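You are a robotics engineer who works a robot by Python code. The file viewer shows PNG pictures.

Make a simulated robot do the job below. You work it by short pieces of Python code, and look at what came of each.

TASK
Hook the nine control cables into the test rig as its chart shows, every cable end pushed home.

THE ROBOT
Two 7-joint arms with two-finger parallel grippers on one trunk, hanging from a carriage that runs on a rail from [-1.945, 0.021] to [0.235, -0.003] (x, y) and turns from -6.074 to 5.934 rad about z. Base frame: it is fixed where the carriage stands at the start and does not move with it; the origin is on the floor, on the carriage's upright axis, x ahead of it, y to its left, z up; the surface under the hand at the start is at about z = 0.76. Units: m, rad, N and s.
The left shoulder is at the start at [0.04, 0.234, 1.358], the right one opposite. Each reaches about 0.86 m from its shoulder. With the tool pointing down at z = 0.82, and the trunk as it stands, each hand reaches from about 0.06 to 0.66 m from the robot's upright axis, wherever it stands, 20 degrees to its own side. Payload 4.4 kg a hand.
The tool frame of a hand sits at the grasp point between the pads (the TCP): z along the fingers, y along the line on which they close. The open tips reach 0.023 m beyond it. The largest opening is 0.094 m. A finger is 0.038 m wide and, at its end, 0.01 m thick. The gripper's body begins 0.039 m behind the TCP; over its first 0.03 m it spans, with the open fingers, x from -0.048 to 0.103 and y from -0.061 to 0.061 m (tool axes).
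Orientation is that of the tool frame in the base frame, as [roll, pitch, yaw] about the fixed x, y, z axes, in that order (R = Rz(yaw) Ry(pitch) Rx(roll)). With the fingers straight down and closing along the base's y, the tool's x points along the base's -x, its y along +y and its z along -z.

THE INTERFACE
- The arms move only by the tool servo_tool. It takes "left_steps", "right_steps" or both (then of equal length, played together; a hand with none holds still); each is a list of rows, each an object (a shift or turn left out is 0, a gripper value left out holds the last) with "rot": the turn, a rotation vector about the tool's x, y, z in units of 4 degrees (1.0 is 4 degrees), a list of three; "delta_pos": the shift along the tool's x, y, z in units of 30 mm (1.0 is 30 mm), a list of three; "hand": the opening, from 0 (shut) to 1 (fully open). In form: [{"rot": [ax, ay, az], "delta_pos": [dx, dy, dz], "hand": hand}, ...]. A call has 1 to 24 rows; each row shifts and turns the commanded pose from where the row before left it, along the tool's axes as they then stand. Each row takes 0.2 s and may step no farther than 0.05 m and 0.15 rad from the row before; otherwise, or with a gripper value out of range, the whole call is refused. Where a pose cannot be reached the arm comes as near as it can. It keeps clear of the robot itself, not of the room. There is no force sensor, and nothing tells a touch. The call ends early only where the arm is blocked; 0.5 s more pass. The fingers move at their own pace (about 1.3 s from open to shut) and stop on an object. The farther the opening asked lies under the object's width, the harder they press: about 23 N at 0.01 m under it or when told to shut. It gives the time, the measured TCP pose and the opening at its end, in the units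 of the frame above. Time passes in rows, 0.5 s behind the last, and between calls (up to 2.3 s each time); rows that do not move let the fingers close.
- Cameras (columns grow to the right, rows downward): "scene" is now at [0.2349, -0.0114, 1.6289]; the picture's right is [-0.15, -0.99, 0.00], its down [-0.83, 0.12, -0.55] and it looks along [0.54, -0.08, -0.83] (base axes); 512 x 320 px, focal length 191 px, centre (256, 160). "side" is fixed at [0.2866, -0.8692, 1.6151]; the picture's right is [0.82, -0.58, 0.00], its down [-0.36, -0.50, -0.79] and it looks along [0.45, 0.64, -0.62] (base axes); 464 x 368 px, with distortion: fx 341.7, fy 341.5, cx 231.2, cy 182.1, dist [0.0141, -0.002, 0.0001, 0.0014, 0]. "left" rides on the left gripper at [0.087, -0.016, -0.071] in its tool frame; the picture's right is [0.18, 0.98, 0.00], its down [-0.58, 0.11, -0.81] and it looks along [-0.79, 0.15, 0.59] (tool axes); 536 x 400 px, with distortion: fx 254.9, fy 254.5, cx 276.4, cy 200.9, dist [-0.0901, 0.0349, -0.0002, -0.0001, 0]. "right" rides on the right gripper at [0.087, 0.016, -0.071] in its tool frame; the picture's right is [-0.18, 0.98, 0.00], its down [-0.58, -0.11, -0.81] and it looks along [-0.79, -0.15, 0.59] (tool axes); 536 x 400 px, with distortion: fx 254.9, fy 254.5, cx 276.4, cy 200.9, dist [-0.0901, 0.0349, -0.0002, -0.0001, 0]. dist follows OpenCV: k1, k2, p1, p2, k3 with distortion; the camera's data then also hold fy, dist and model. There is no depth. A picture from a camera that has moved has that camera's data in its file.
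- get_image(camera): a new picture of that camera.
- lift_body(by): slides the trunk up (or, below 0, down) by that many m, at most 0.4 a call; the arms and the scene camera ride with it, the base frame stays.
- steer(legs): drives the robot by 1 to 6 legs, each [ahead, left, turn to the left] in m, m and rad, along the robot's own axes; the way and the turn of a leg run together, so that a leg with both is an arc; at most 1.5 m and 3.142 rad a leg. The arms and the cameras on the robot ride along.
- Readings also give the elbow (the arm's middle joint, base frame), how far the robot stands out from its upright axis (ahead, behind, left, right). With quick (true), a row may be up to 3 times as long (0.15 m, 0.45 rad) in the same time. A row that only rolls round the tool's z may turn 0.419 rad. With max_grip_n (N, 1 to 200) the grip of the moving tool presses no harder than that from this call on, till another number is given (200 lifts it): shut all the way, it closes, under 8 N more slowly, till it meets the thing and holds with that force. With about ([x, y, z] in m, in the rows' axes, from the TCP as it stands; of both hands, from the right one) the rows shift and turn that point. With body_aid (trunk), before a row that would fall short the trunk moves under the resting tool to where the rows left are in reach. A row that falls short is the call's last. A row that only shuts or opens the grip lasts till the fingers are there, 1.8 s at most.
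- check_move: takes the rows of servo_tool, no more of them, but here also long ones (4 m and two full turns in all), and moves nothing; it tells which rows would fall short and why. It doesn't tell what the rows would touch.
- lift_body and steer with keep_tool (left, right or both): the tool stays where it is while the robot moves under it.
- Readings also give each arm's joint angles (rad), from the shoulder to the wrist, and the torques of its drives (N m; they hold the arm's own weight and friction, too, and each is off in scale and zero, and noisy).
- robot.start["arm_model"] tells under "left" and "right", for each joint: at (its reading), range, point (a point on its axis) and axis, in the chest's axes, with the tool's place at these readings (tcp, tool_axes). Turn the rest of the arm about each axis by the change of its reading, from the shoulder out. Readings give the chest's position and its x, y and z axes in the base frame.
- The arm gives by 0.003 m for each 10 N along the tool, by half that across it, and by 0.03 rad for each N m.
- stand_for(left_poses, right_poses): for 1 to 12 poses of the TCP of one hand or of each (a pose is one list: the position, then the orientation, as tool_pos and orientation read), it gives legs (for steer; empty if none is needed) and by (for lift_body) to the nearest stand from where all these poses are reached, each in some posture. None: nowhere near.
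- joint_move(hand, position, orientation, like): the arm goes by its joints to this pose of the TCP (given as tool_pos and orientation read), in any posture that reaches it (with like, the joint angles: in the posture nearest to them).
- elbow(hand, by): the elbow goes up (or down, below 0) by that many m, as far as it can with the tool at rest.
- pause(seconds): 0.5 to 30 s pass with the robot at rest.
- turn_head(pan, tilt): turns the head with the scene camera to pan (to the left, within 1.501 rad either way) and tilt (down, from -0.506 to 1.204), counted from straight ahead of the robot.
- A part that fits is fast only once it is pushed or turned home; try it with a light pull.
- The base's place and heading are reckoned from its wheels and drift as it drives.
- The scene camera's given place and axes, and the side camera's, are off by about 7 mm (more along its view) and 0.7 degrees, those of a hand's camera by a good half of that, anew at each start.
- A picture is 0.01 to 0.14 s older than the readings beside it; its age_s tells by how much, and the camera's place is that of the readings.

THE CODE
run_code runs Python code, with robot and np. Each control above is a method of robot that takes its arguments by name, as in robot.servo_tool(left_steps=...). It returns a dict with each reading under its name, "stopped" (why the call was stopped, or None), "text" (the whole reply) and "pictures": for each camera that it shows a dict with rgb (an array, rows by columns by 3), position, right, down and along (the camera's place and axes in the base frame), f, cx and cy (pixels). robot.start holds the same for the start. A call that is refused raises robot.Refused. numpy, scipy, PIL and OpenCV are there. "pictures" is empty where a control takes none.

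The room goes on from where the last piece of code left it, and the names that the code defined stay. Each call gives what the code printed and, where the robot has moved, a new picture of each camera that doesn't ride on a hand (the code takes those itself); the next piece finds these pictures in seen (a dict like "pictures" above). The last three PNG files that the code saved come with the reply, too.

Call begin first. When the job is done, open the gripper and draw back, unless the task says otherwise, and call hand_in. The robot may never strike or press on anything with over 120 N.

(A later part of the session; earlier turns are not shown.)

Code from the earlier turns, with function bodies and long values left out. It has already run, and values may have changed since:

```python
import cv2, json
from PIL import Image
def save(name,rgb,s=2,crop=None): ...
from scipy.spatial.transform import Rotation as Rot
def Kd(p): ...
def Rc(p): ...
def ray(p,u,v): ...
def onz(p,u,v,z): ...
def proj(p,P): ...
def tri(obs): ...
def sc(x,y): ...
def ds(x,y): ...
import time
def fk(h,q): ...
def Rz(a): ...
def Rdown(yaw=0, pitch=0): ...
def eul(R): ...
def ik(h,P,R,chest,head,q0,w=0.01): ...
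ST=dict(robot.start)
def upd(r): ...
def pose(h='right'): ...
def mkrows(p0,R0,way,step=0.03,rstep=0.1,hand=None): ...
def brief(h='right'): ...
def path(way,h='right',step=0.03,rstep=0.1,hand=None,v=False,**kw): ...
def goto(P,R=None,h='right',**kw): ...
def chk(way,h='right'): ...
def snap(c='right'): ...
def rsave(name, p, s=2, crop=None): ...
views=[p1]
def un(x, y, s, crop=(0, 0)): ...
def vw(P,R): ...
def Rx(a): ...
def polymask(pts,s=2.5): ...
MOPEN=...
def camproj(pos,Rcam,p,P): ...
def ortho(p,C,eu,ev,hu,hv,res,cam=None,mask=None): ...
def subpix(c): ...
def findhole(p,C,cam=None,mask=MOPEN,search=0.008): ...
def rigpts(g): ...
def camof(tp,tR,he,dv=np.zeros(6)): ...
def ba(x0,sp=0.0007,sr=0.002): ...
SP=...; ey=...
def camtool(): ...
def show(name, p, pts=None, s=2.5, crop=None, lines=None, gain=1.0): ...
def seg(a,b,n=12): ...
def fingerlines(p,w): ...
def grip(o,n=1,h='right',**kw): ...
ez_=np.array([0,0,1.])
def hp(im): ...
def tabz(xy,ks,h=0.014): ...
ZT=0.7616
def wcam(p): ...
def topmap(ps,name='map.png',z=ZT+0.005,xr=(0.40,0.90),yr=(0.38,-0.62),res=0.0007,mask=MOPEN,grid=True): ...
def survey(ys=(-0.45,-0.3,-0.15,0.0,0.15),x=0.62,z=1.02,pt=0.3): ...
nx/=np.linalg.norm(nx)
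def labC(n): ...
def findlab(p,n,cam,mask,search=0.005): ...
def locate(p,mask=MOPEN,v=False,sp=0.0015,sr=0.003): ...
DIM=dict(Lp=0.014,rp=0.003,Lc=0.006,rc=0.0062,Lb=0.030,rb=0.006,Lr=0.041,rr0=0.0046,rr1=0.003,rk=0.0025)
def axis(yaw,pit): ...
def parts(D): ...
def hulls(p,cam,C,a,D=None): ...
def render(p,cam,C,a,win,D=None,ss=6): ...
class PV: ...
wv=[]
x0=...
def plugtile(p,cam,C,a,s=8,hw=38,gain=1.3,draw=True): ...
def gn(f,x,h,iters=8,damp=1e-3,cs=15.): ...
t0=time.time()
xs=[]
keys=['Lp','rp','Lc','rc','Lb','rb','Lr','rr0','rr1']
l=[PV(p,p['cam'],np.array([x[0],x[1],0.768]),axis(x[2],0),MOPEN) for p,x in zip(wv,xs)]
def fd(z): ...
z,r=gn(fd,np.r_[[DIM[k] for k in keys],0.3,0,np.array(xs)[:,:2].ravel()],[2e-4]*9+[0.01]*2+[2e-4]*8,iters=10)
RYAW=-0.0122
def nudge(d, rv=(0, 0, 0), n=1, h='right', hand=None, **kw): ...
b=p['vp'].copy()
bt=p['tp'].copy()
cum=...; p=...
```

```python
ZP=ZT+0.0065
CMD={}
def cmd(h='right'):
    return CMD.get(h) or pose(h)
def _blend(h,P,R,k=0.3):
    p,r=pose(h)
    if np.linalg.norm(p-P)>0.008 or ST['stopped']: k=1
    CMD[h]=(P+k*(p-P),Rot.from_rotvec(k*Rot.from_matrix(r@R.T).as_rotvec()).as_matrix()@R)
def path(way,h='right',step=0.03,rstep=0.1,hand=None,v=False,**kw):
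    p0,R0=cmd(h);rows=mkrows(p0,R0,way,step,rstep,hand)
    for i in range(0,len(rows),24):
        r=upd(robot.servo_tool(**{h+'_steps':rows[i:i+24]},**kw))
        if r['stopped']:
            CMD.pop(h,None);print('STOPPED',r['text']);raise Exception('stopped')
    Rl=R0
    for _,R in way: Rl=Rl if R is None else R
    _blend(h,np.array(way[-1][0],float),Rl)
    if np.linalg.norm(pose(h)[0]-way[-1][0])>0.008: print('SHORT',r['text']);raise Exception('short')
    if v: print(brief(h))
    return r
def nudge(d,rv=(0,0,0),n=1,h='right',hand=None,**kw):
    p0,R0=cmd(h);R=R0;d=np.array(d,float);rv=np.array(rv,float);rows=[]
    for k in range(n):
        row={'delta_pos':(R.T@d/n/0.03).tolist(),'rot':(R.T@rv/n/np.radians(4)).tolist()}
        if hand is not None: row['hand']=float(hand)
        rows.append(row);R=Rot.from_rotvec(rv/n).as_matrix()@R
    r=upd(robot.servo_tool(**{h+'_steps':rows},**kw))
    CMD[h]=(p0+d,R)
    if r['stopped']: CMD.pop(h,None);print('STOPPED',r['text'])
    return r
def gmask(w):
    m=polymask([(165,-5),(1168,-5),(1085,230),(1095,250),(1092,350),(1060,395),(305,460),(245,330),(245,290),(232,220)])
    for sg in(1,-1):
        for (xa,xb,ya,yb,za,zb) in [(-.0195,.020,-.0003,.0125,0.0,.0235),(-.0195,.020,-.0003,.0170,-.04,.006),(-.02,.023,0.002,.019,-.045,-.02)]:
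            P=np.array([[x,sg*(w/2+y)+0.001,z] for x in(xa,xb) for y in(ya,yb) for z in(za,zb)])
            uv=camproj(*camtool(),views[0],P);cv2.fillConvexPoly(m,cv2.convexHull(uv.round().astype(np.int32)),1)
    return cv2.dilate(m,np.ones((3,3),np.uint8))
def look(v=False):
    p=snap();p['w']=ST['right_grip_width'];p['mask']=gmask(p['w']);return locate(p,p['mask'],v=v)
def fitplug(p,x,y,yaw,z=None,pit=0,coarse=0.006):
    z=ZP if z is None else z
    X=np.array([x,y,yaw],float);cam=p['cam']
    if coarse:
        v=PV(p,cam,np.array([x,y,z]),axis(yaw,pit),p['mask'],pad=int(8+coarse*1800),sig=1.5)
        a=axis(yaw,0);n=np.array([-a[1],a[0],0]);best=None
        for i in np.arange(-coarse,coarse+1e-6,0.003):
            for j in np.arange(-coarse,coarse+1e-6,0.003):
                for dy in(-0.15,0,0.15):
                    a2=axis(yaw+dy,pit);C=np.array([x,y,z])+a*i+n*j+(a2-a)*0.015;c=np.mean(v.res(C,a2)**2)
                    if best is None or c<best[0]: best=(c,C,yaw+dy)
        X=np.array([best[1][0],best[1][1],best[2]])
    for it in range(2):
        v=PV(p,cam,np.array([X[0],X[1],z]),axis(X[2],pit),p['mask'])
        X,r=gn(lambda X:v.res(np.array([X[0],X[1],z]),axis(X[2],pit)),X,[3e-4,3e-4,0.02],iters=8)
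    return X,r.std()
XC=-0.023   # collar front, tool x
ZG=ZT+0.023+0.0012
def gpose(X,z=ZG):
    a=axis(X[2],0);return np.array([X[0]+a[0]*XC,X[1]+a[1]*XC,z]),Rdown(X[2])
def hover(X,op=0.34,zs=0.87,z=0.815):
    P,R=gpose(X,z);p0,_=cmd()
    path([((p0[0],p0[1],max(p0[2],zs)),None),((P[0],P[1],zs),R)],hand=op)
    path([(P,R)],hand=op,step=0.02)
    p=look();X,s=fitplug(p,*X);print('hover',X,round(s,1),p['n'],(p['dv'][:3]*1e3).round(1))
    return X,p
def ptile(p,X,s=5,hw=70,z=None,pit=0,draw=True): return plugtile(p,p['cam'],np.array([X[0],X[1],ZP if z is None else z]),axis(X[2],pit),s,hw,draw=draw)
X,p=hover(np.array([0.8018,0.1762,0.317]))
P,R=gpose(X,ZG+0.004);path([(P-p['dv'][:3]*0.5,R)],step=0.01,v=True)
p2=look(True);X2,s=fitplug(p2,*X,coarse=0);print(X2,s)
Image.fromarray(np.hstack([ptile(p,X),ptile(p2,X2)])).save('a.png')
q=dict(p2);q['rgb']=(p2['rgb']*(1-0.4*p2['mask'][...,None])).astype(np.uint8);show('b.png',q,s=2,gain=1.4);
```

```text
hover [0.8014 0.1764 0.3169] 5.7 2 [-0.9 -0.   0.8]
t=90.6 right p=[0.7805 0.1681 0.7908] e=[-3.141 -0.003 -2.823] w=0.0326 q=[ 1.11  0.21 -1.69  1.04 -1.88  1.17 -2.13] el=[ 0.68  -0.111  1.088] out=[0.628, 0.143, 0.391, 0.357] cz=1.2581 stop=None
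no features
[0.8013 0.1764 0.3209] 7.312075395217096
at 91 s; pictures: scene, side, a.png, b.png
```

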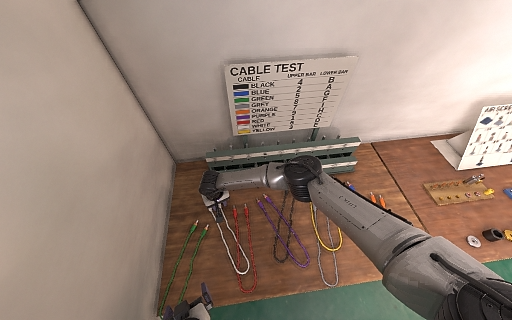

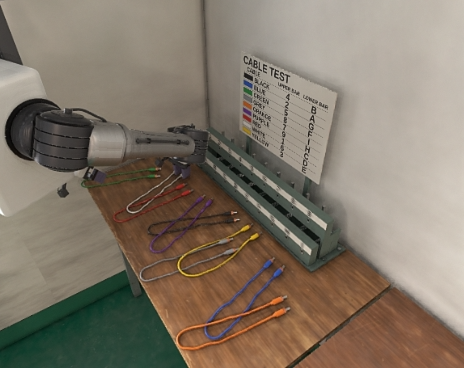

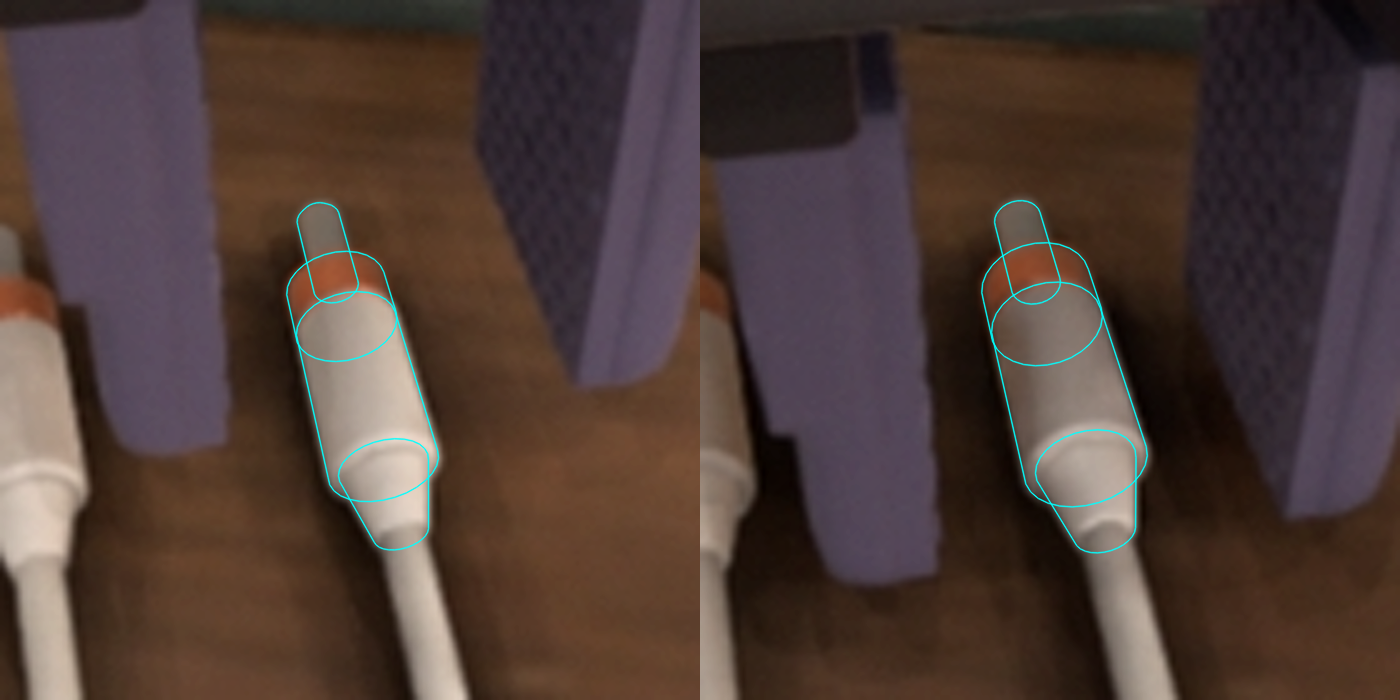

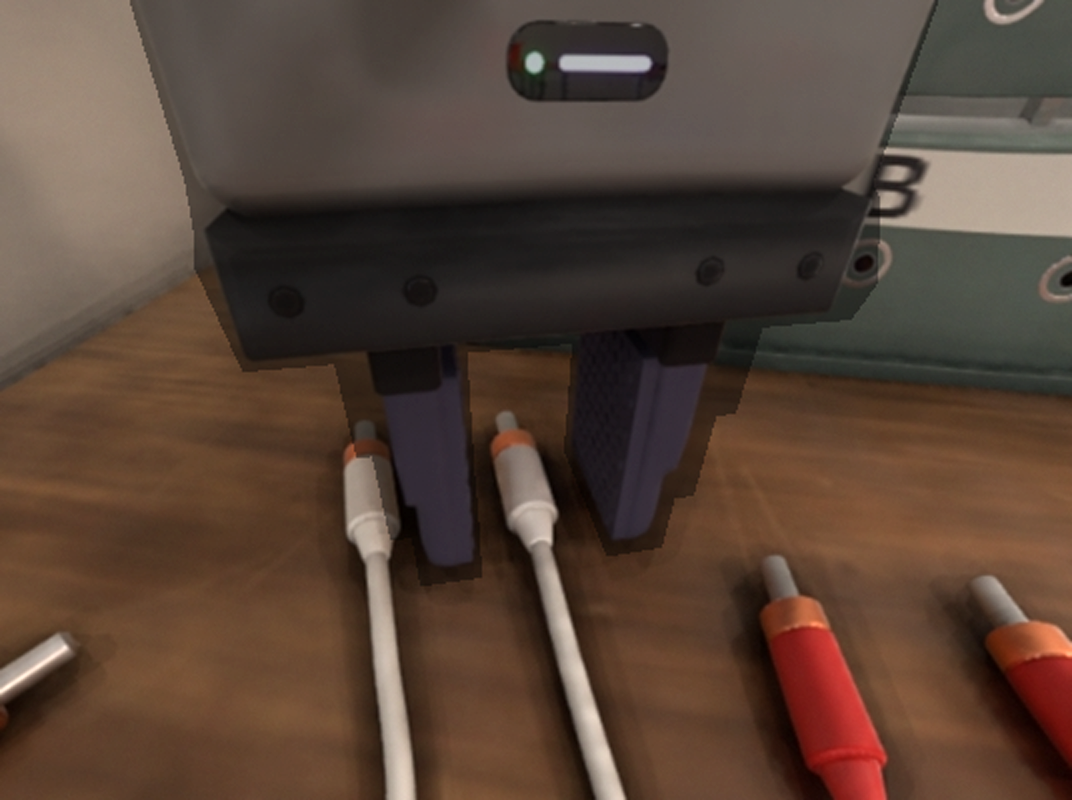

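```python
def fit_tool(p,x0,free=(0,1,2,3),mask=None,iters=8,pad=6):
    # plug pose in "hand level" coordinates: forward, left, up from the TCP; yaw; pitch
    F=np.diag([-1.,1,-1]);ct=camtool();cam=(F@ct[0],F@ct[1]);x=np.array(x0,float);free=list(free)
    h=np.array([3e-4,3e-4,3e-4,0.02,0.02])
    def full(z):
        y=x.copy();y[free]=z;return y
    for it in range(2):
        v=PV(p,cam,x[:3],axis(*x[3:]),p['mask'] if mask is None else mask,pad=pad)
        z,r=gn(lambda z:v.res(full(z)[:3],axis(*full(z)[3:])),x[free],h[free],iters=iters);x=full(z)
    return x,r.std()
def ttile(p,x,s=5,hw=70,draw=True):
    F=np.diag([-1.,1,-1]);ct=camtool();return plugtile(p,(F@ct[0],F@ct[1]),x[:3],axis(*x[3:]),s,hw,draw=draw)
print(fit_tool(p2,[0.023,0,-0.0225,0,0]))
seq=[]
for dz in (-0.003,-0.001,-0.001,-0.001,-0.001):
    nudge((0,0,dz));p=look();seq.append(p)
    x,s=fit_tool(p,[0.023,0,ZP-p['tp'][2],0,0])
    xm,s2=fit_tool(p,[0.023,0,-0.0165,0,0],free=(0,1,3))
    print('cmd',cmd()[0][2].round(4),'read',p['tp'][2],'free',(x*1e3).round(2),round(s,2),'fixed z',(xm*1e3).round(2),np.array(ST['right_joint torques']))
```

```text
(array([ 0.0219,  0.0015, -0.022 ,  0.0008,  0.    ]), np.float64(7.181331783852176))
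cmd 0.7868 read 0.7874 free [ 22.01   0.86 -18.04  -1.29   0.  ] 8.24 fixed z [ 20.66   1.18 -16.5   -2.59   0.  ] [25.16  0.17  6.81  1.3  -0.12  0.07  0.07]
cmd 0.7858 read 0.7852 free [ 21.8   -0.09 -17.18  -1.56   0.  ] 6.78 fixed z [ 21.19   0.02 -16.5   -3.16   0.  ] [25.45  0.63  6.84  1.42 -0.09  0.16  0.09]
cmd 0.7848 read 0.7857 free [ 21.78   0.47 -17.33  -0.72   0.  ] 8.15 fixed z [ 21.07   0.65 -16.5   -2.3    0.  ] [24.37 -0.89  6.51  0.64 -0.13 -0.09 -0.01]
cmd 0.7838 read 0.7847 free [ 21.53  -0.32 -15.45  -3.35   0.  ] 7.2 fixed z [ 22.46  -0.56 -16.5   -2.57   0.  ] [25.29  0.27  6.6   1.66 -0.13  0.1   0.14]
cmd 0.7828 read 0.7831 free [ 21.45   0.54 -14.7   -2.46   0.  ] 7.22 fixed z [ 23.04   0.12 -16.5   -0.43   0.  ] [24.68 -0.25  6.48  1.16 -0.12  0.03  0.03]
at 94 s; pictures: scene, side
```

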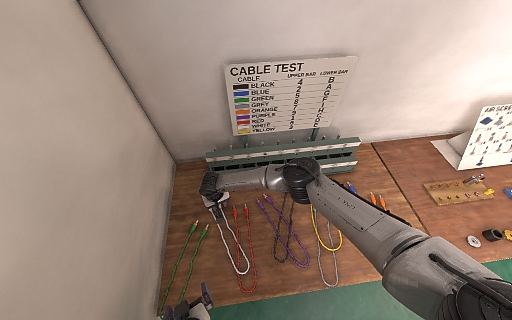

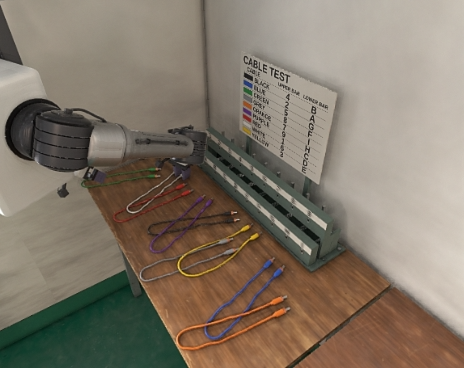

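```python
for i in range(3):
    nudge((0,0,-0.001));p=look();seq.append(p)
    x,s=fit_tool(p,[0.0215,0,-0.014,0,0])
    print('cmd',cmd()[0][2].round(4),'read',p['tp'][2],'free',(x*1e3).round(2),round(s,2),np.array(ST['right_joint torques']))
    if ST['right_joint torques'][0]<23: break
Image.fromarray(ttile(p,x)).save('a.png')
```

```text
cmd 0.7818 read 0.7831 free [ 21.16   0.5  -14.44  -3.68   0.  ] 6.97 [23.2  -0.11  6.06  0.28 -0.21 -0.25  0.03]
cmd 0.7808 read 0.783 free [ 21.16   0.48 -14.42  -2.78   0.  ] 7.75 [22.81 -0.37  5.63 -0.27 -0.36 -0.35  0.03]
at 95 s; pictures: scene, side, a.png
```

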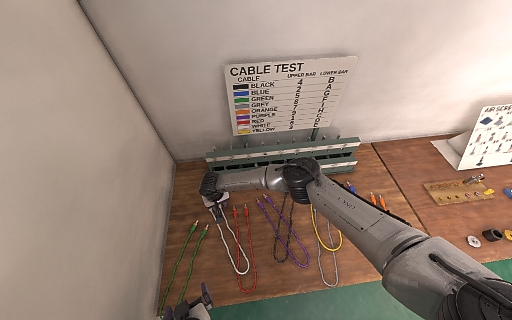

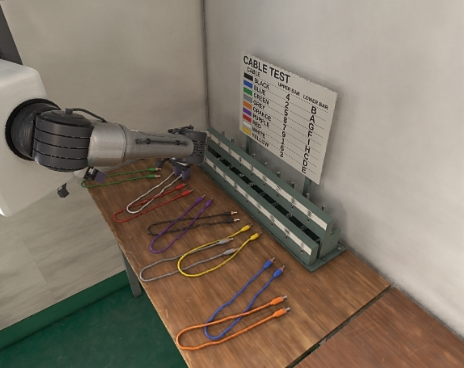

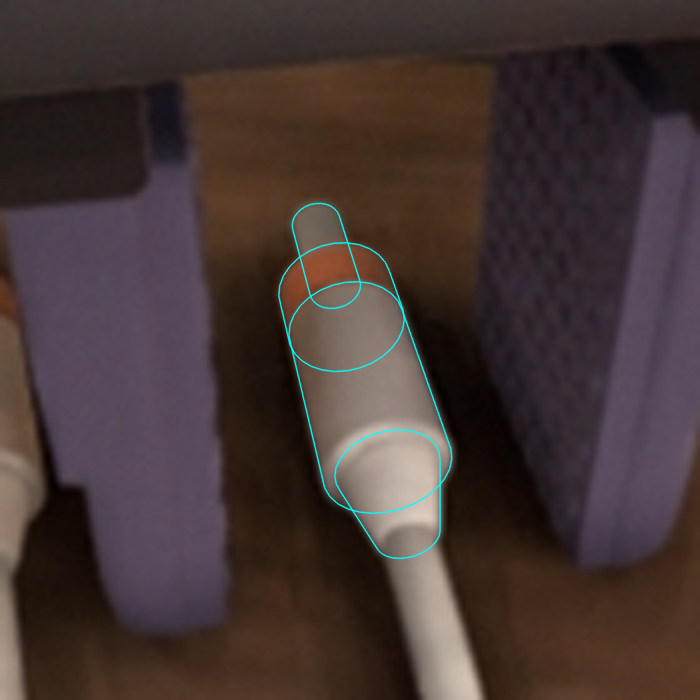

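```python
ZG=0.7842
a=axis(0.318,0)
nudge((0,0,0.0034));nudge(-a*0.0018)
p=look();x,s=fit_tool(p,[0.023,0,-0.0156,0,0]);print('open',(x*1e3).round(2),s,p['tp'])
print(grip(0.0,2));pg=look();xg,s=fit_tool(pg,x,free=(0,1));print('shut',(xg*1e3).round(2),s,pg['tp'])
print(grip(0.30,2));p3=look();x3,s=fit_tool(p3,x);print('open',(x3*1e3).round(2),s,p3['tp'])
print(grip(0.0,2));pg2=look();xg2,s=fit_tool(pg2,x3,free=(0,1));print('shut',(xg2*1e3).round(2),s,pg2['tp'])
Image.fromarray(np.vstack([np.hstack([ttile(p,x,7,50),ttile(pg,xg,7,50)]),np.hstack([ttile(p3,x3,7,50),ttile(pg2,xg2,7,50,False)])])).save('a.png')
```

```text
open [ 24.2    1.19 -15.84  -1.45   0.  ] 7.417112909772598 [0.7772 0.1674 0.7851]
0.0118
shut [ 23.75   1.35 -15.84  -1.45   0.  ] 7.141346294829511 [0.7774 0.1675 0.7852]
0.0282
open [ 25.4   -0.04 -15.24  49.72   0.  ] 6.826557258264047 [0.7774 0.1675 0.7852]
0.0116
shut [ 23.46  -1.22 -15.24  49.72   0.  ] 6.232028927993337 [0.7774 0.1674 0.7852]
at 100 s; pictures: scene, side, a.png
```

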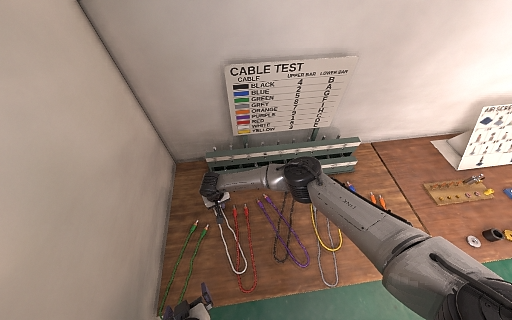

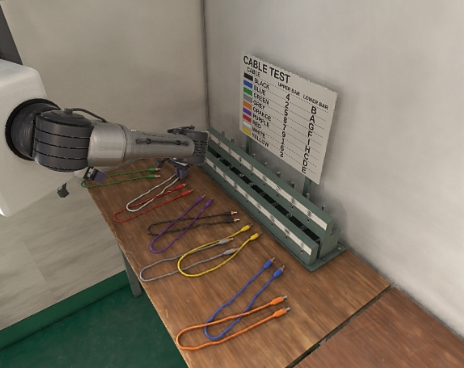

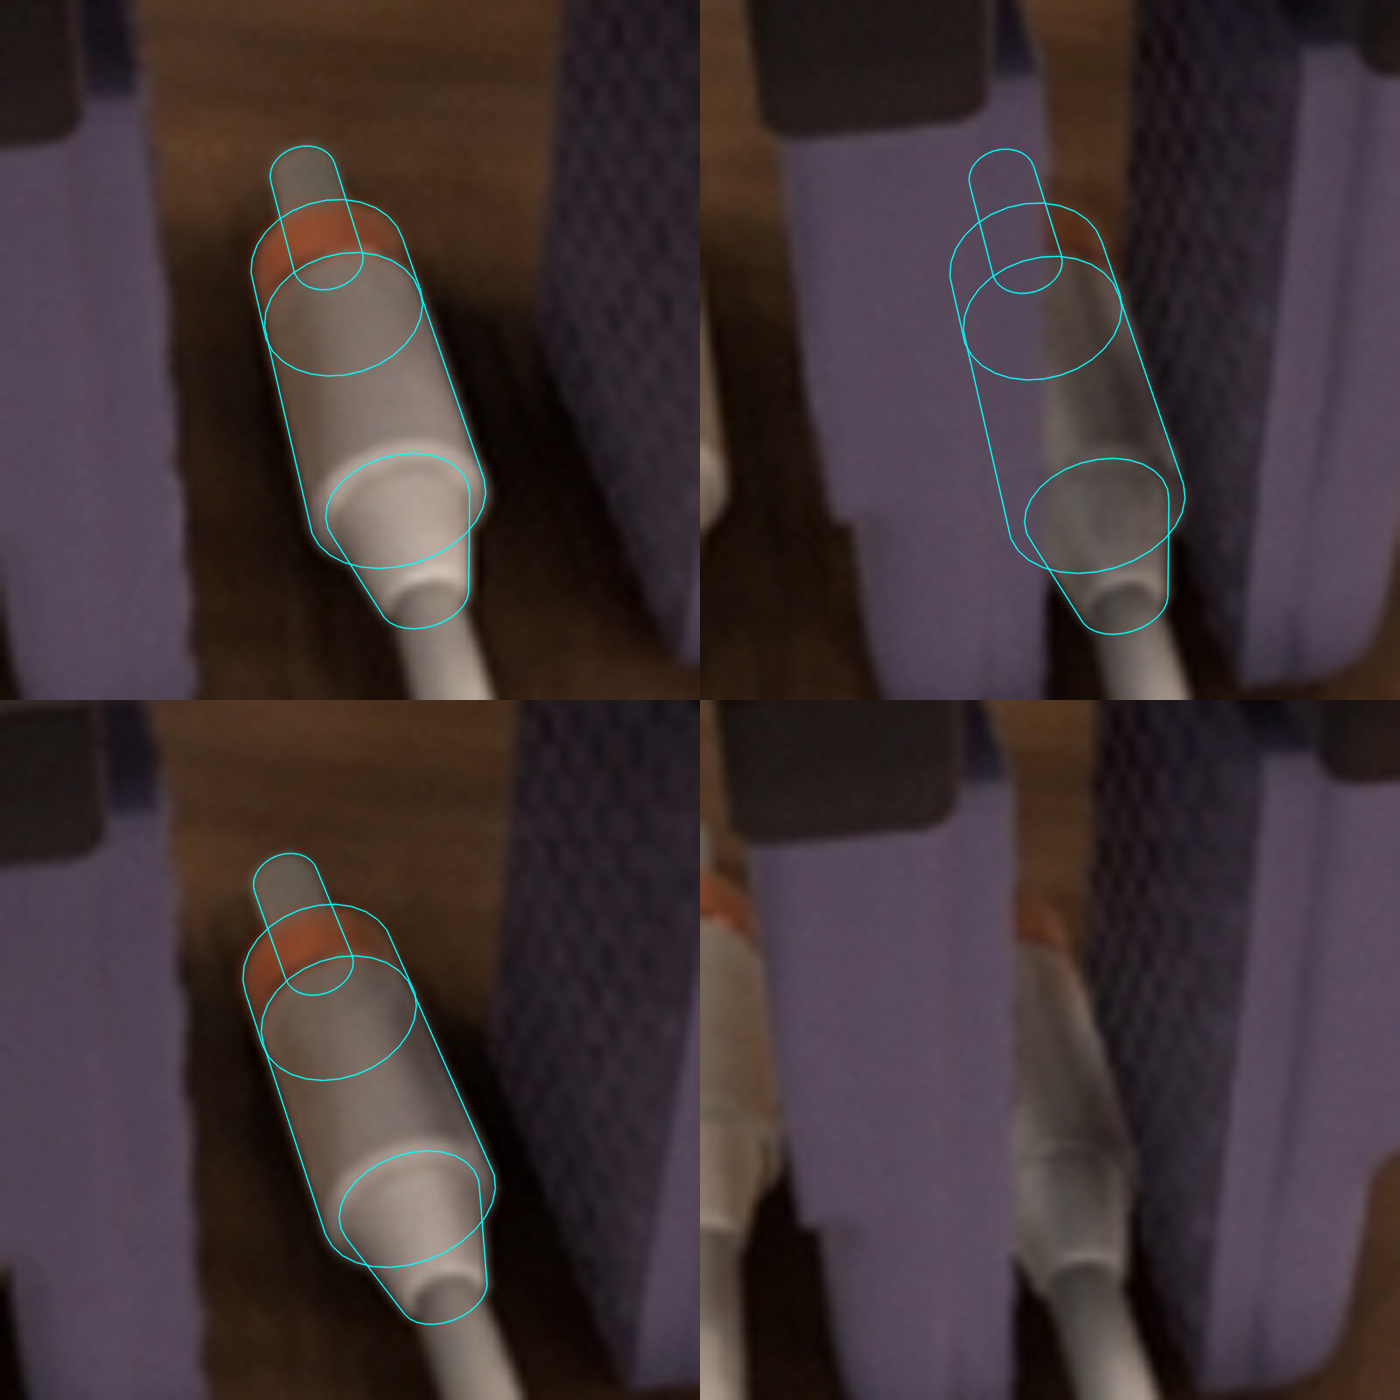

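```python
nudge((0,0,0.04),n=4);pl1=look()
cr=(235,190,305,290)
Image.fromarray(np.hstack([show(None,q,s=7,crop=cr,gain=1.6) for q in (pg,pg2,pl1)])).save('a.png')
show('b.png',pl1,s=2);print(brief())
```

```text
t=100.9 right p=[0.7805 0.1674 0.8226] e=[ 3.141 -0.003 -2.824] w=0.0116 q=[ 1.15  0.25 -1.68  1.14 -1.86  1.22 -2.08] el=[ 0.693 -0.124  1.106] out=[0.628, 0.143, 0.391, 0.371] cz=1.2581 stop=None
at 101 s; pictures: scene, side, a.png, b.png
```

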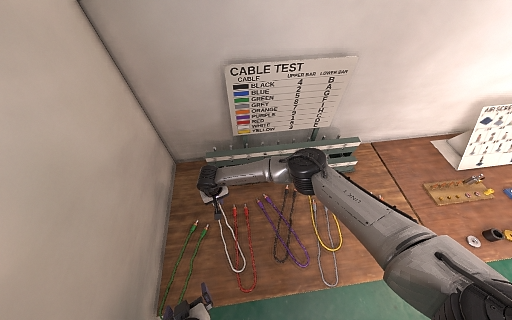

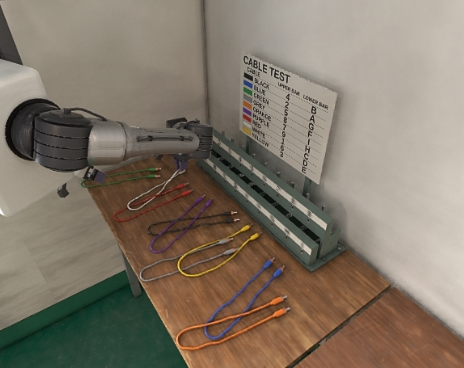

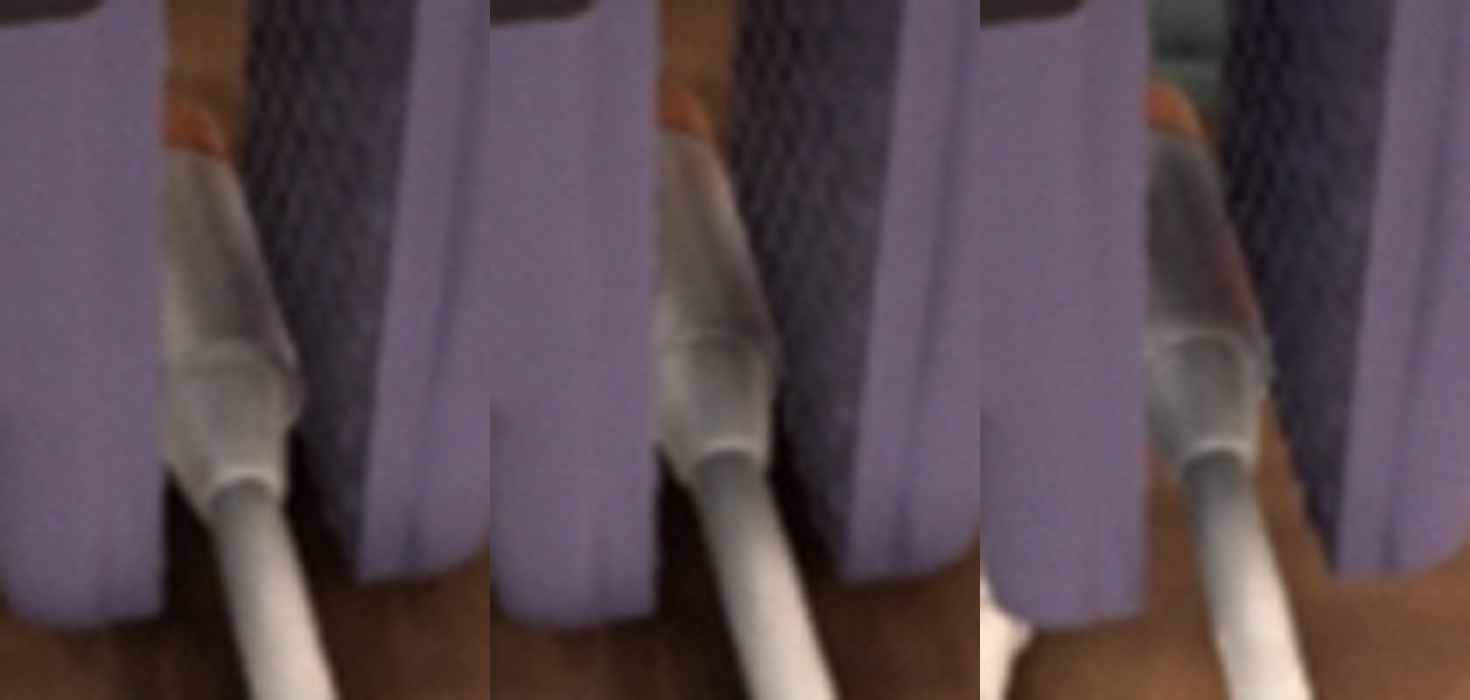

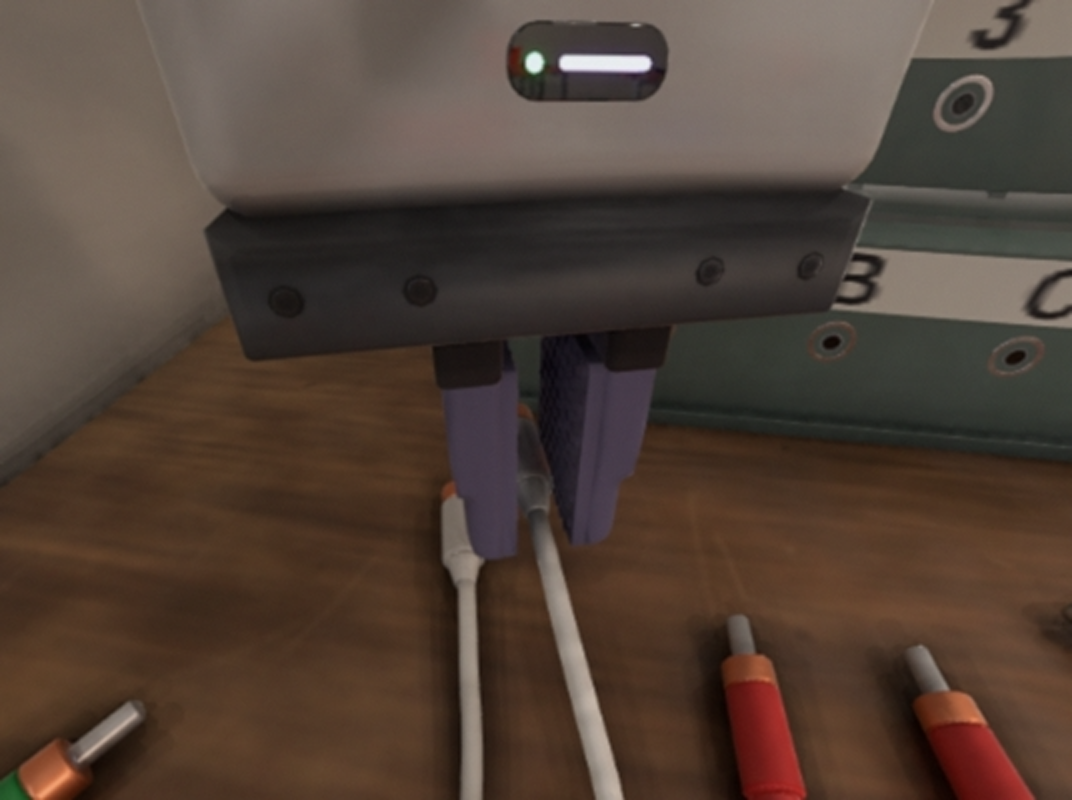

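```python
def tpoly(pts,ss=8):
    m=np.zeros((400*ss,536*ss),np.uint8)
    q=np.array([[535-(x-.5),399-(y-.5)] for x,y in pts]);cv2.fillPoly(m,[np.round(((q+.5)*ss-.5)).astype(np.int32)],1)
    return cv2.resize(m.astype(np.float32),(536,400),interpolation=cv2.INTER_AREA)
PADR=tpoly([(270.2,170),(269.4,212),(286.3,272.5),(296,170)])
GAPM=(tpoly([(260.0,185),(259.8,290),(286,290),(284.5,270),(292,185)])<0.5).astype(np.uint8)
FL=np.diag([-1.,1,-1])
def hcam():
    ct=camtool();return (FL@ct[0],FL@ct[1])
class HV(PV):
    def res(s,C,a,D=None,full=False):
        D=D or DIM
        M=render(s.p,s.cam,C,a,s.win,D,ss=10);x0,y0,x1,y1=s.win
        e=camproj(*s.cam,s.p,np.array([C+a*0.01,C-a*0.035]));d=e[0]-e[1];L=np.linalg.norm(d);d/=L
        pxm=255/np.linalg.norm(C-a*0.01-s.cam[0])
        t=(((s.X-e[1,0])*-d[1]+(s.Y-e[1,1])*d[0])/pxm).astype(np.float32);l=(((s.X-e[1,0])*d[0]+(s.Y-e[1,1])*d[1])/L-.5).astype(np.float32)
        B=[];A=sum(M);bg=1-A;pad=PADR[y0:y1,x0:x1]
        B+=[M[0],M[1],M[1]*t/0.006]
        for m,r in zip(M[2:],(D['rb'],D['rr0'],D['rk'])): B+=[m,m*t/r,m*(t/r)**2,m*l]
        fr=(l>0.1).astype(np.float32);o=bg*(1-pad)
        B+=[bg*pad,bg*pad*l,o*fr,o*fr*l,o*(1-fr),o*(1-fr)*l,o*(1-fr)*t/0.01]
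        B=np.stack([cv2.GaussianBlur(b.astype(np.float32),(0,0),s.sig)[s.sel] for b in B],1).astype(float)
        y=s.im[s.sel].astype(float)
        c=np.linalg.solve(B.T@B+1e-2*np.eye(B.shape[1]),B.T@y)
        if full:
            o=s.im*0;o[s.sel]=B@c;return o
        return (B@c-y).ravel()
def inhand(p,x0,free=(0,),iters=8):
    # x: collar front fwd, left, height of the grip point (15 mm behind the collar front), yaw, pitch
    cam=hcam();x=np.array(x0,float);free=list(free);h=np.array([3e-4,2e-4,3e-4,0.015,0.02])
    def CA(y):
        a=axis(y[3],y[4]);return np.array([y[0]-0.015,y[1],y[2]])+a*0.015,a
    def full(z):
        y=x.copy();y[free]=z;return y
    for it in range(2):
        v=HV(p,cam,*CA(x),GAPM,pad=4)
        z,r=gn(lambda z:v.res(*CA(full(z))),x[free],h[free],iters=iters,cs=10);x=full(z)
    return x,r.std(),CA(x)
for q in (pg,pg2,pl1):
    for fr in [(0,1),(0,1,3),(0,1,4),(0,1,3,4)]:
        x,s,ca=inhand(q,[0.025,0.0012,-0.0158,0,0],fr);print(fr,(x*1e3).round(2),round(s,2),'tip',((ca[0]+ca[1]*0.014)*1e3).round(2))
    print()
```

```text
(0, 1) [ 23.86   1.35 -15.8    0.     0.  ] 5.03 tip [ 37.86   1.35 -15.8 ]
(0, 1, 3) [ 23.71   1.1  -15.8  -16.35   0.  ] 4.81 tip [ 37.71   0.62 -15.8 ]
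(0, 1, 4) [ 24.34   1.22 -15.8    0.    45.84] 4.89 tip [ 38.31   1.22 -14.47]
(0, 1, 3, 4) [ 23.49   1.08 -15.8  -21.85 -26.05] 4.88 tip [ 37.48   0.44 -16.56]

(0, 1) [ 26.11   1.26 -15.8    0.     0.  ] 5.87 tip [ 40.11   1.26 -15.8 ]
(0, 1, 3) [ 26.16   1.13 -15.8   -6.36   0.  ] 5.82 tip [ 40.16   0.95 -15.8 ]
(0, 1, 4) [ 26.59   1.13 -15.8    0.    27.56] 5.79 tip [ 40.58   1.13 -15.  ]
(0, 1, 3, 4) [ 26.49   1.11 -15.8   -2.47  22.18] 5.8 tip [ 40.48   1.04 -15.16]

(0, 1) [ 26.03   1.12 -15.8    0.     0.  ] 5.96 tip [ 40.03   1.12 -15.8 ]
(0, 1, 3) [ 25.91   1.08 -15.8   -7.07   0.  ] 5.94 tip [ 39.91   0.88 -15.8 ]
(0, 1, 4) [ 26.37   1.07 -15.8    0.    20.71] 5.91 tip [ 40.36   1.07 -15.2 ]
(0, 1, 3, 4) [ 26.49   1.12 -15.8    4.51  31.5 ] 5.92 tip [ 40.47   1.25 -14.89]
at 101 s; pictures: none, as the robot has not moved
```

```python
Y0=0.0011
path([((0.76,0.16,0.86),Rdown(0.2)),((0.76,-0.08,0.86),Rdown(RYAW)),((0.81,-0.081,0.8235),None)],step=0.02,v=True)
p=look(True)
for fr in [(0,1),(0,1,4),(0,3,4)]:
    x,s,ca=inhand(p,[0.026,Y0,-0.0158,0,0],fr);print(fr,(x*1e3).round(2),round(s,2),'tip',((ca[0]+ca[1]*0.014)*1e3).round(2))
Image.fromarray(np.hstack([show(None,q,s=7,crop=cr,gain=1.6) for q in (pl1,p)])).save('a.png')
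show('b.png',p,s=2);
def scn(name='s.png',s=4,crop=(150,140,430,320)):
    q=snap('scene');save(name,q['rgb'],s,crop);return q
scn();
```

```text
t=105.4 right p=[ 0.8102 -0.0799  0.8208] e=[-3.141  0.002  3.131] w=0.0116 q=[ 1.1   0.85 -1.68  1.57 -1.91  1.12 -1.9 ] el=[ 0.684 -0.345  1.133] out=[0.556, 0.143, 0.391, 0.568] cz=1.2581 stop=None
loc B LG G 8 rms 0.1 dv [-1.  -0.5  1.   0.3  0.2 -0.6] sd [0.16 0.37 0.1 ]
(0, 1) [ 26.9    0.81 -15.8    0.     0.  ] 5.46 tip [ 40.9    0.81 -15.8 ]
(0, 1, 4) [ 26.86   0.75 -15.8    0.   -50.56] 5.1 tip [ 40.83   0.75 -17.27]
(0, 3, 4) [ 27.24   1.1  -15.8   20.6  -25.44] 5.33 tip [ 41.23   1.7  -16.54]
at 108 s; pictures: scene, side, a.png, b.png, s.png
```

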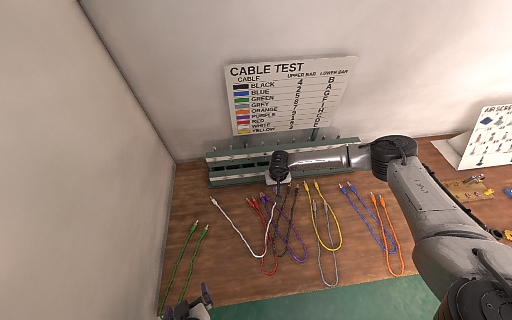

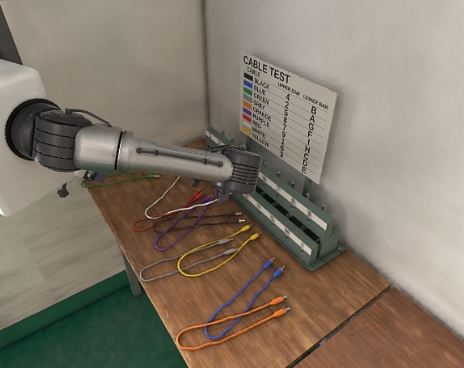

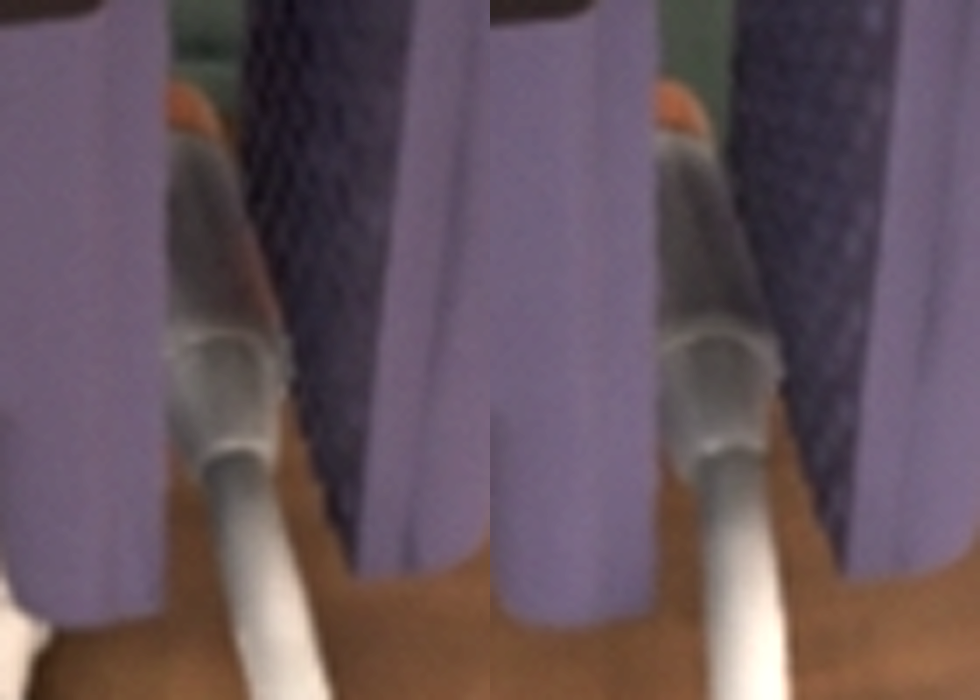

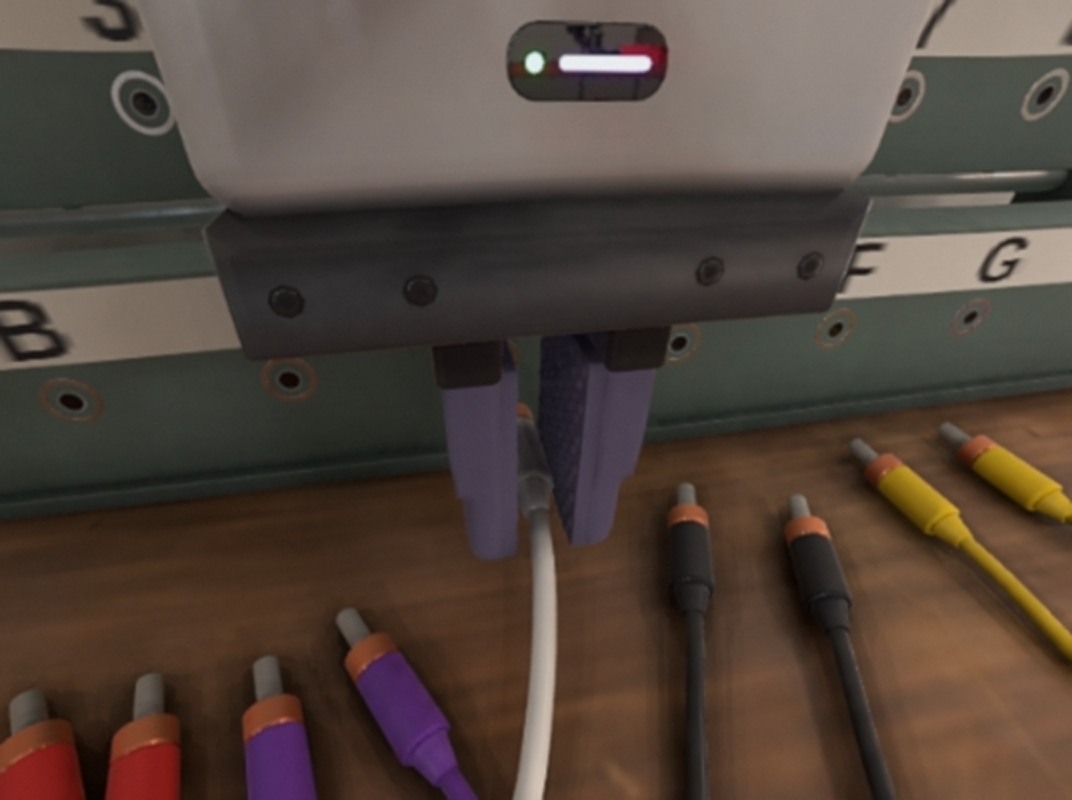

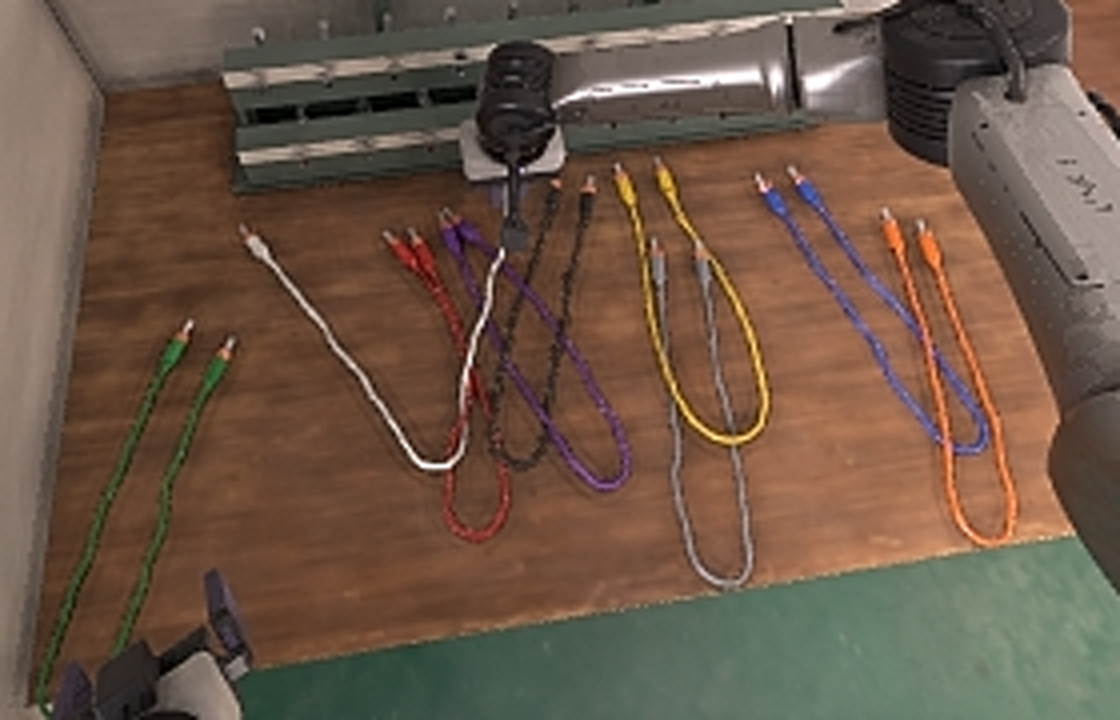

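```python
MHOLD=cv2.dilate(polymask([(136,-4),(190,170),(218,212),(204,232),(243,360),(432,346),(437,386),(443,390),(455,497),(470,558),(518,558),(574,546),(612,542),(620,480),(637,474),(657,368),(670,365),(672,326),(833,310),(870,198),(848,185),(885,130),(934,-4)],2),np.ones((3,3),np.uint8))
def look(v=False):
    p=snap();p['w']=ST['right_grip_width'];p['mask']=MHOLD if p['w']<0.0135 else gmask(p['w']);return locate(p,p['mask'],v=v)
RB=np.array([nx,-ey,ez_]).T   # rig axes: in, left, up
def tiperr(p,n,tip):
    return RB.T@(p['vp']+p['vR']@FL@tip-SP[n])
def roterr(p,pit=0): return Rot.from_matrix(p['vR']@Rdown(RYAW,pit).T).as_rotvec()
def aim(n,tip,gap=0.003,tol=0.0004,it=8,pit=0,off=(0,0),v=True):
    for i in range(it):
        p=look();e=tiperr(p,n,tip)-[-gap,off[0],off[1]];re=roterr(p,pit)
        if v: print('  aim',(e*1e3).round(2),(re*1e3).round(1),p['n'],(p['sd']*1e3).round(2))
        if np.hypot(e[1],e[2])<tol and abs(e[0])<0.0012 and abs(re).max()<0.012: return p,True
        k=1.0 if np.linalg.norm(e)>0.002 else 0.7
        rv=-re*0.7 if abs(re).max()>0.005 else np.zeros(3)
        d=-k*(RB@e)-np.cross(rv,p['vR']@FL@tip)
        nudge(d,rv,n=max(1,int(np.ceil(np.linalg.norm(d)/0.008))))
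    return look(),False
TIP=np.array([0.0405,Y0,-0.0158])
p,ok=aim('D',TIP);print(ok,brief(),ST['right_joint torques'])
show('b.png',p,s=3,crop=(120,140,420,300),pts=camproj(*p['cam'],p,np.array([SP[k] for k in 'CDEF'])));
```

```text
aim [-16.91   0.08  -0.5 ] [-0.4 -1.9  2.1] 6 [0.07 0.11 0.08]
  aim [-0.04 -0.15  1.37] [-0.1  0.4  2.9] 7 [0.04 0.08 0.06]
  aim [ 0.92 -0.24  0.26] [ 0. -2.  3.] 7 [0.05 0.08 0.06]
True t=111.5 right p=[ 0.8284 -0.0814  0.8229] e=[-3.141  0.002  3.131] w=0.0116 q=[ 1.11  0.83 -1.67  1.5  -1.88  1.12 -1.96] el=[ 0.688 -0.336  1.132] out=[0.572, 0.143, 0.391, 0.563] cz=1.2581 stop=None [20.44, 4.57, 7.63, 0.67, -0.18, -0.02, 0.03]
at 112 s; pictures: scene, side, b.png
```

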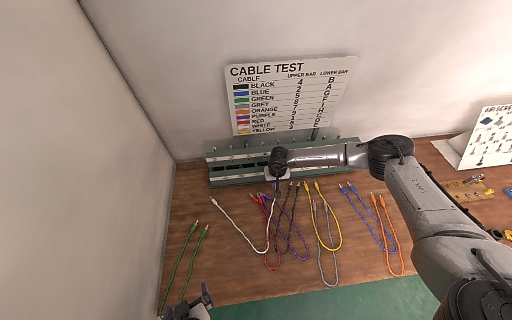

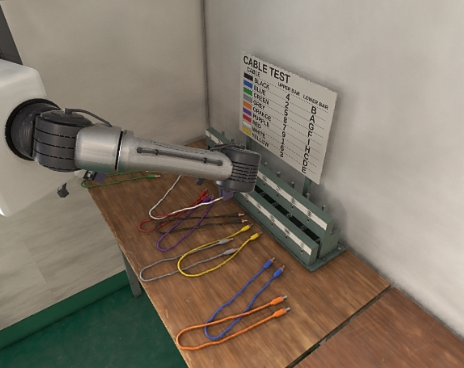

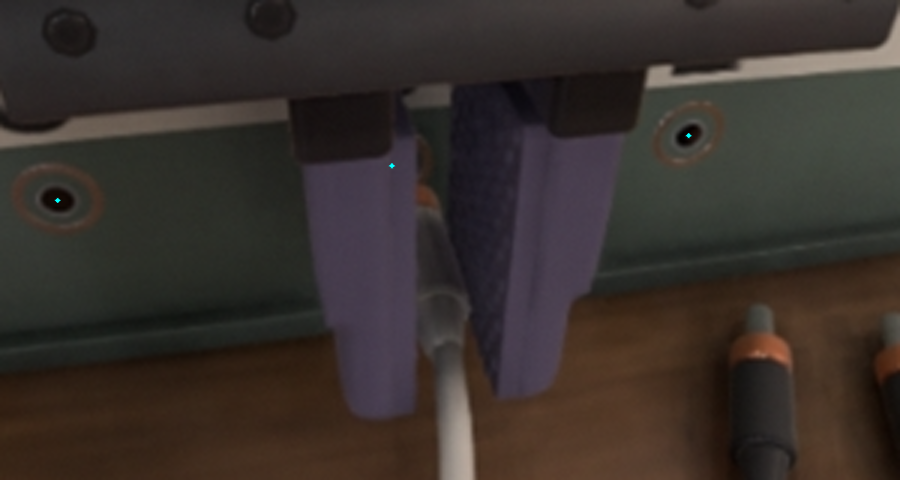

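```python
def jac(h='right'):
    q=np.array(ST[h+'_joint angles']);A=np.array(ST['chest axes']).T;p0,_,_=fk(h,q)
    return np.stack([A@(fk(h,q+1e-5*e)[0]-p0)/1e-5 for e in np.eye(7)],1)
TW=1/np.array([.45,.4,.2,.25,.08,.08,.06])
def tq(): return np.array(ST['right_joint torques'])
def force(t0):
    # force of the hand on its surroundings, rig axes
    J=jac();return RB.T@np.linalg.lstsq(J.T*TW[:,None],(tq()-t0)*TW,rcond=None)[0]
t0=tq();c0=tiperr(p,'D',TIP)[0];log=[]
for i in range(4):
    nudge(nx*0.002);c0+=0.002;p=look();e=tiperr(p,'D',TIP);F=force(t0);log.append(p)
    print(round(c0*1e3,1),(e*1e3).round(2),F.round(1),(roterr(p)*1e3).round(1),(inhand(p,[0.0265,Y0,-0.0158,0,0])[0][0]*1e3).round(2))
    if F[0]>12: break
Image.fromarray(np.hstack([show(None,q,s=5,crop=(235,180,305,290),gain=1.6) for q in log])).save('a.png')
```

```text
-0.1 [ 0.06 -0.84  0.89] [-1.1 -0.5  2.8] [-0.1 -2.2  2.1] 26.52
1.9 [2.16 0.13 0.25] [ 1.4 -0.6  1. ] [ 0.  -2.3  2.9] 26.28
3.9 [3.2  0.12 0.21] [ 2.8 -0.6 -0.4] [0.  0.  3.2] 26.5
5.9 [6.05 0.09 0.27] [ 2.1 -0.9  0.8] [ 0.3 -0.8  4.9] 26.5
at 117 s; pictures: scene, side, a.png
```

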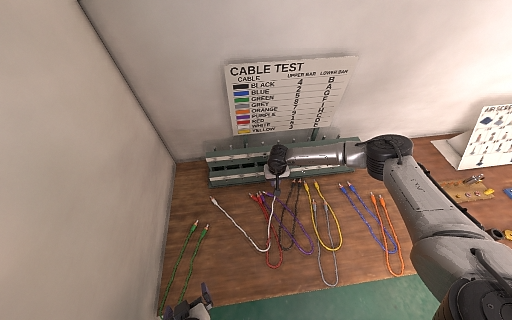

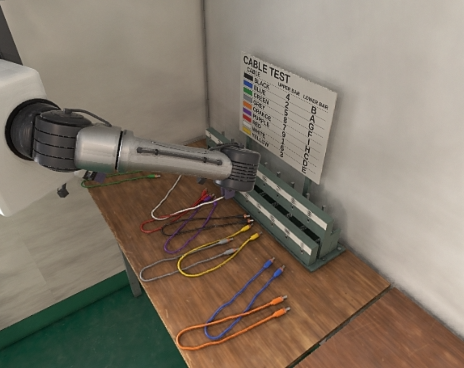

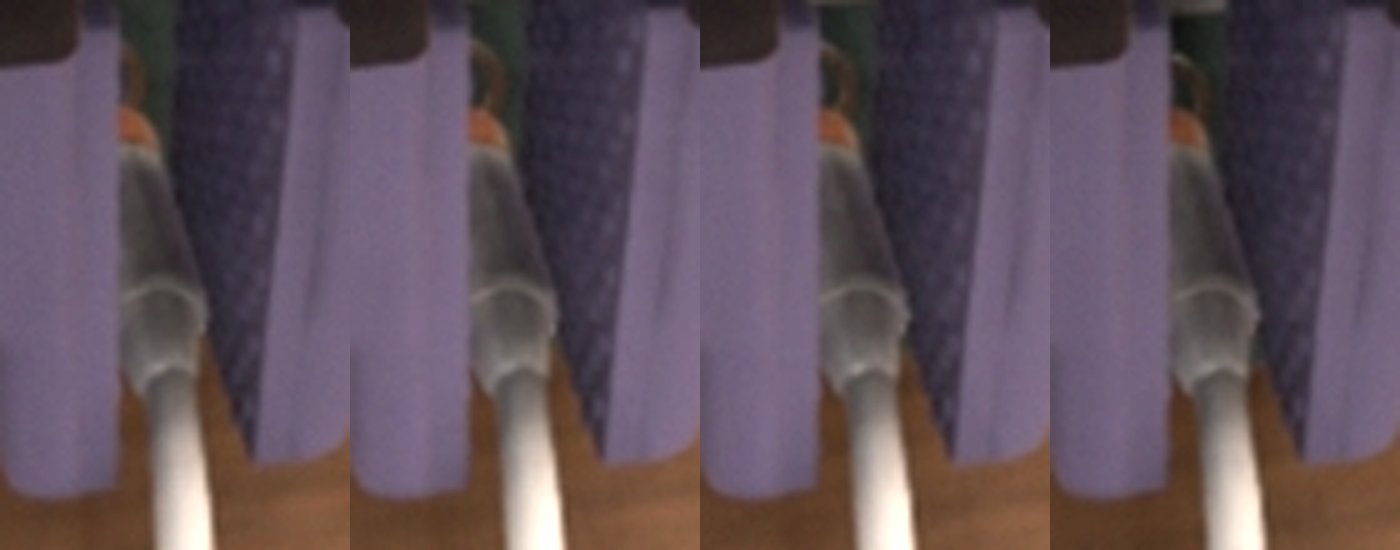

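```python
log=[]
for i in range(9):
    d=0.002 if c0<0.011 else 0.0015
    nudge(nx*d);c0+=d;p=look();e=tiperr(p,'D',TIP);F=force(t0);log.append(p)
    print(round(c0*1e3,1),(e*1e3).round(2),F.round(1),(roterr(p)*1e3).round(1),(inhand(p,[0.0265,Y0,-0.0158,0,0])[0][0]*1e3).round(2))
    if F[0]>15: break
Image.fromarray(np.hstack([show(None,q,s=5,crop=(235,180,305,290),gain=1.6) for q in log[-4:]])).save('a.png')
```

```text
7.9 [6.81 0.13 0.24] [ 3.8 -1.1 -0.1] [ 0.1 -0.1  4.6] 26.37
9.9 [7.67 0.1  0.24] [ 6.8 -0.7 -3.3] [ 0.2 -1.8  4.6] 26.15
11.9 [7.86 0.12 0.25] [ 8.1 -1.2 -1. ] [-0.1  0.6  4.8] 26.27
13.4 [8.48 0.1  0.27] [ 9.6 -0.3 -3.4] [-1.4  1.7  3.6] 26.06
14.9 [8.53 0.13 0.25] [11.6 -1.  -3.6] [-1.6  2.1  3.5] 26.06
16.4 [12.01  0.14  0.21] [ 6.6 -0.5  1.9] [-1.6  3.8  4. ] 26.15
17.9 [12.01  0.15  0.21] [ 8.5 -0.  -0.3] [-1.7  4.   3.8] 26.08
19.4 [13.06  0.15  0.13] [12.1  0.3 -3.5] [-2.   6.7  3.8] 26.16
20.9 [13.05  0.15  0.12] [13.6  0.4 -2.9] [-2.2  7.1  3.7] 26.5
at 123 s; pictures: scene, side, a.png
```

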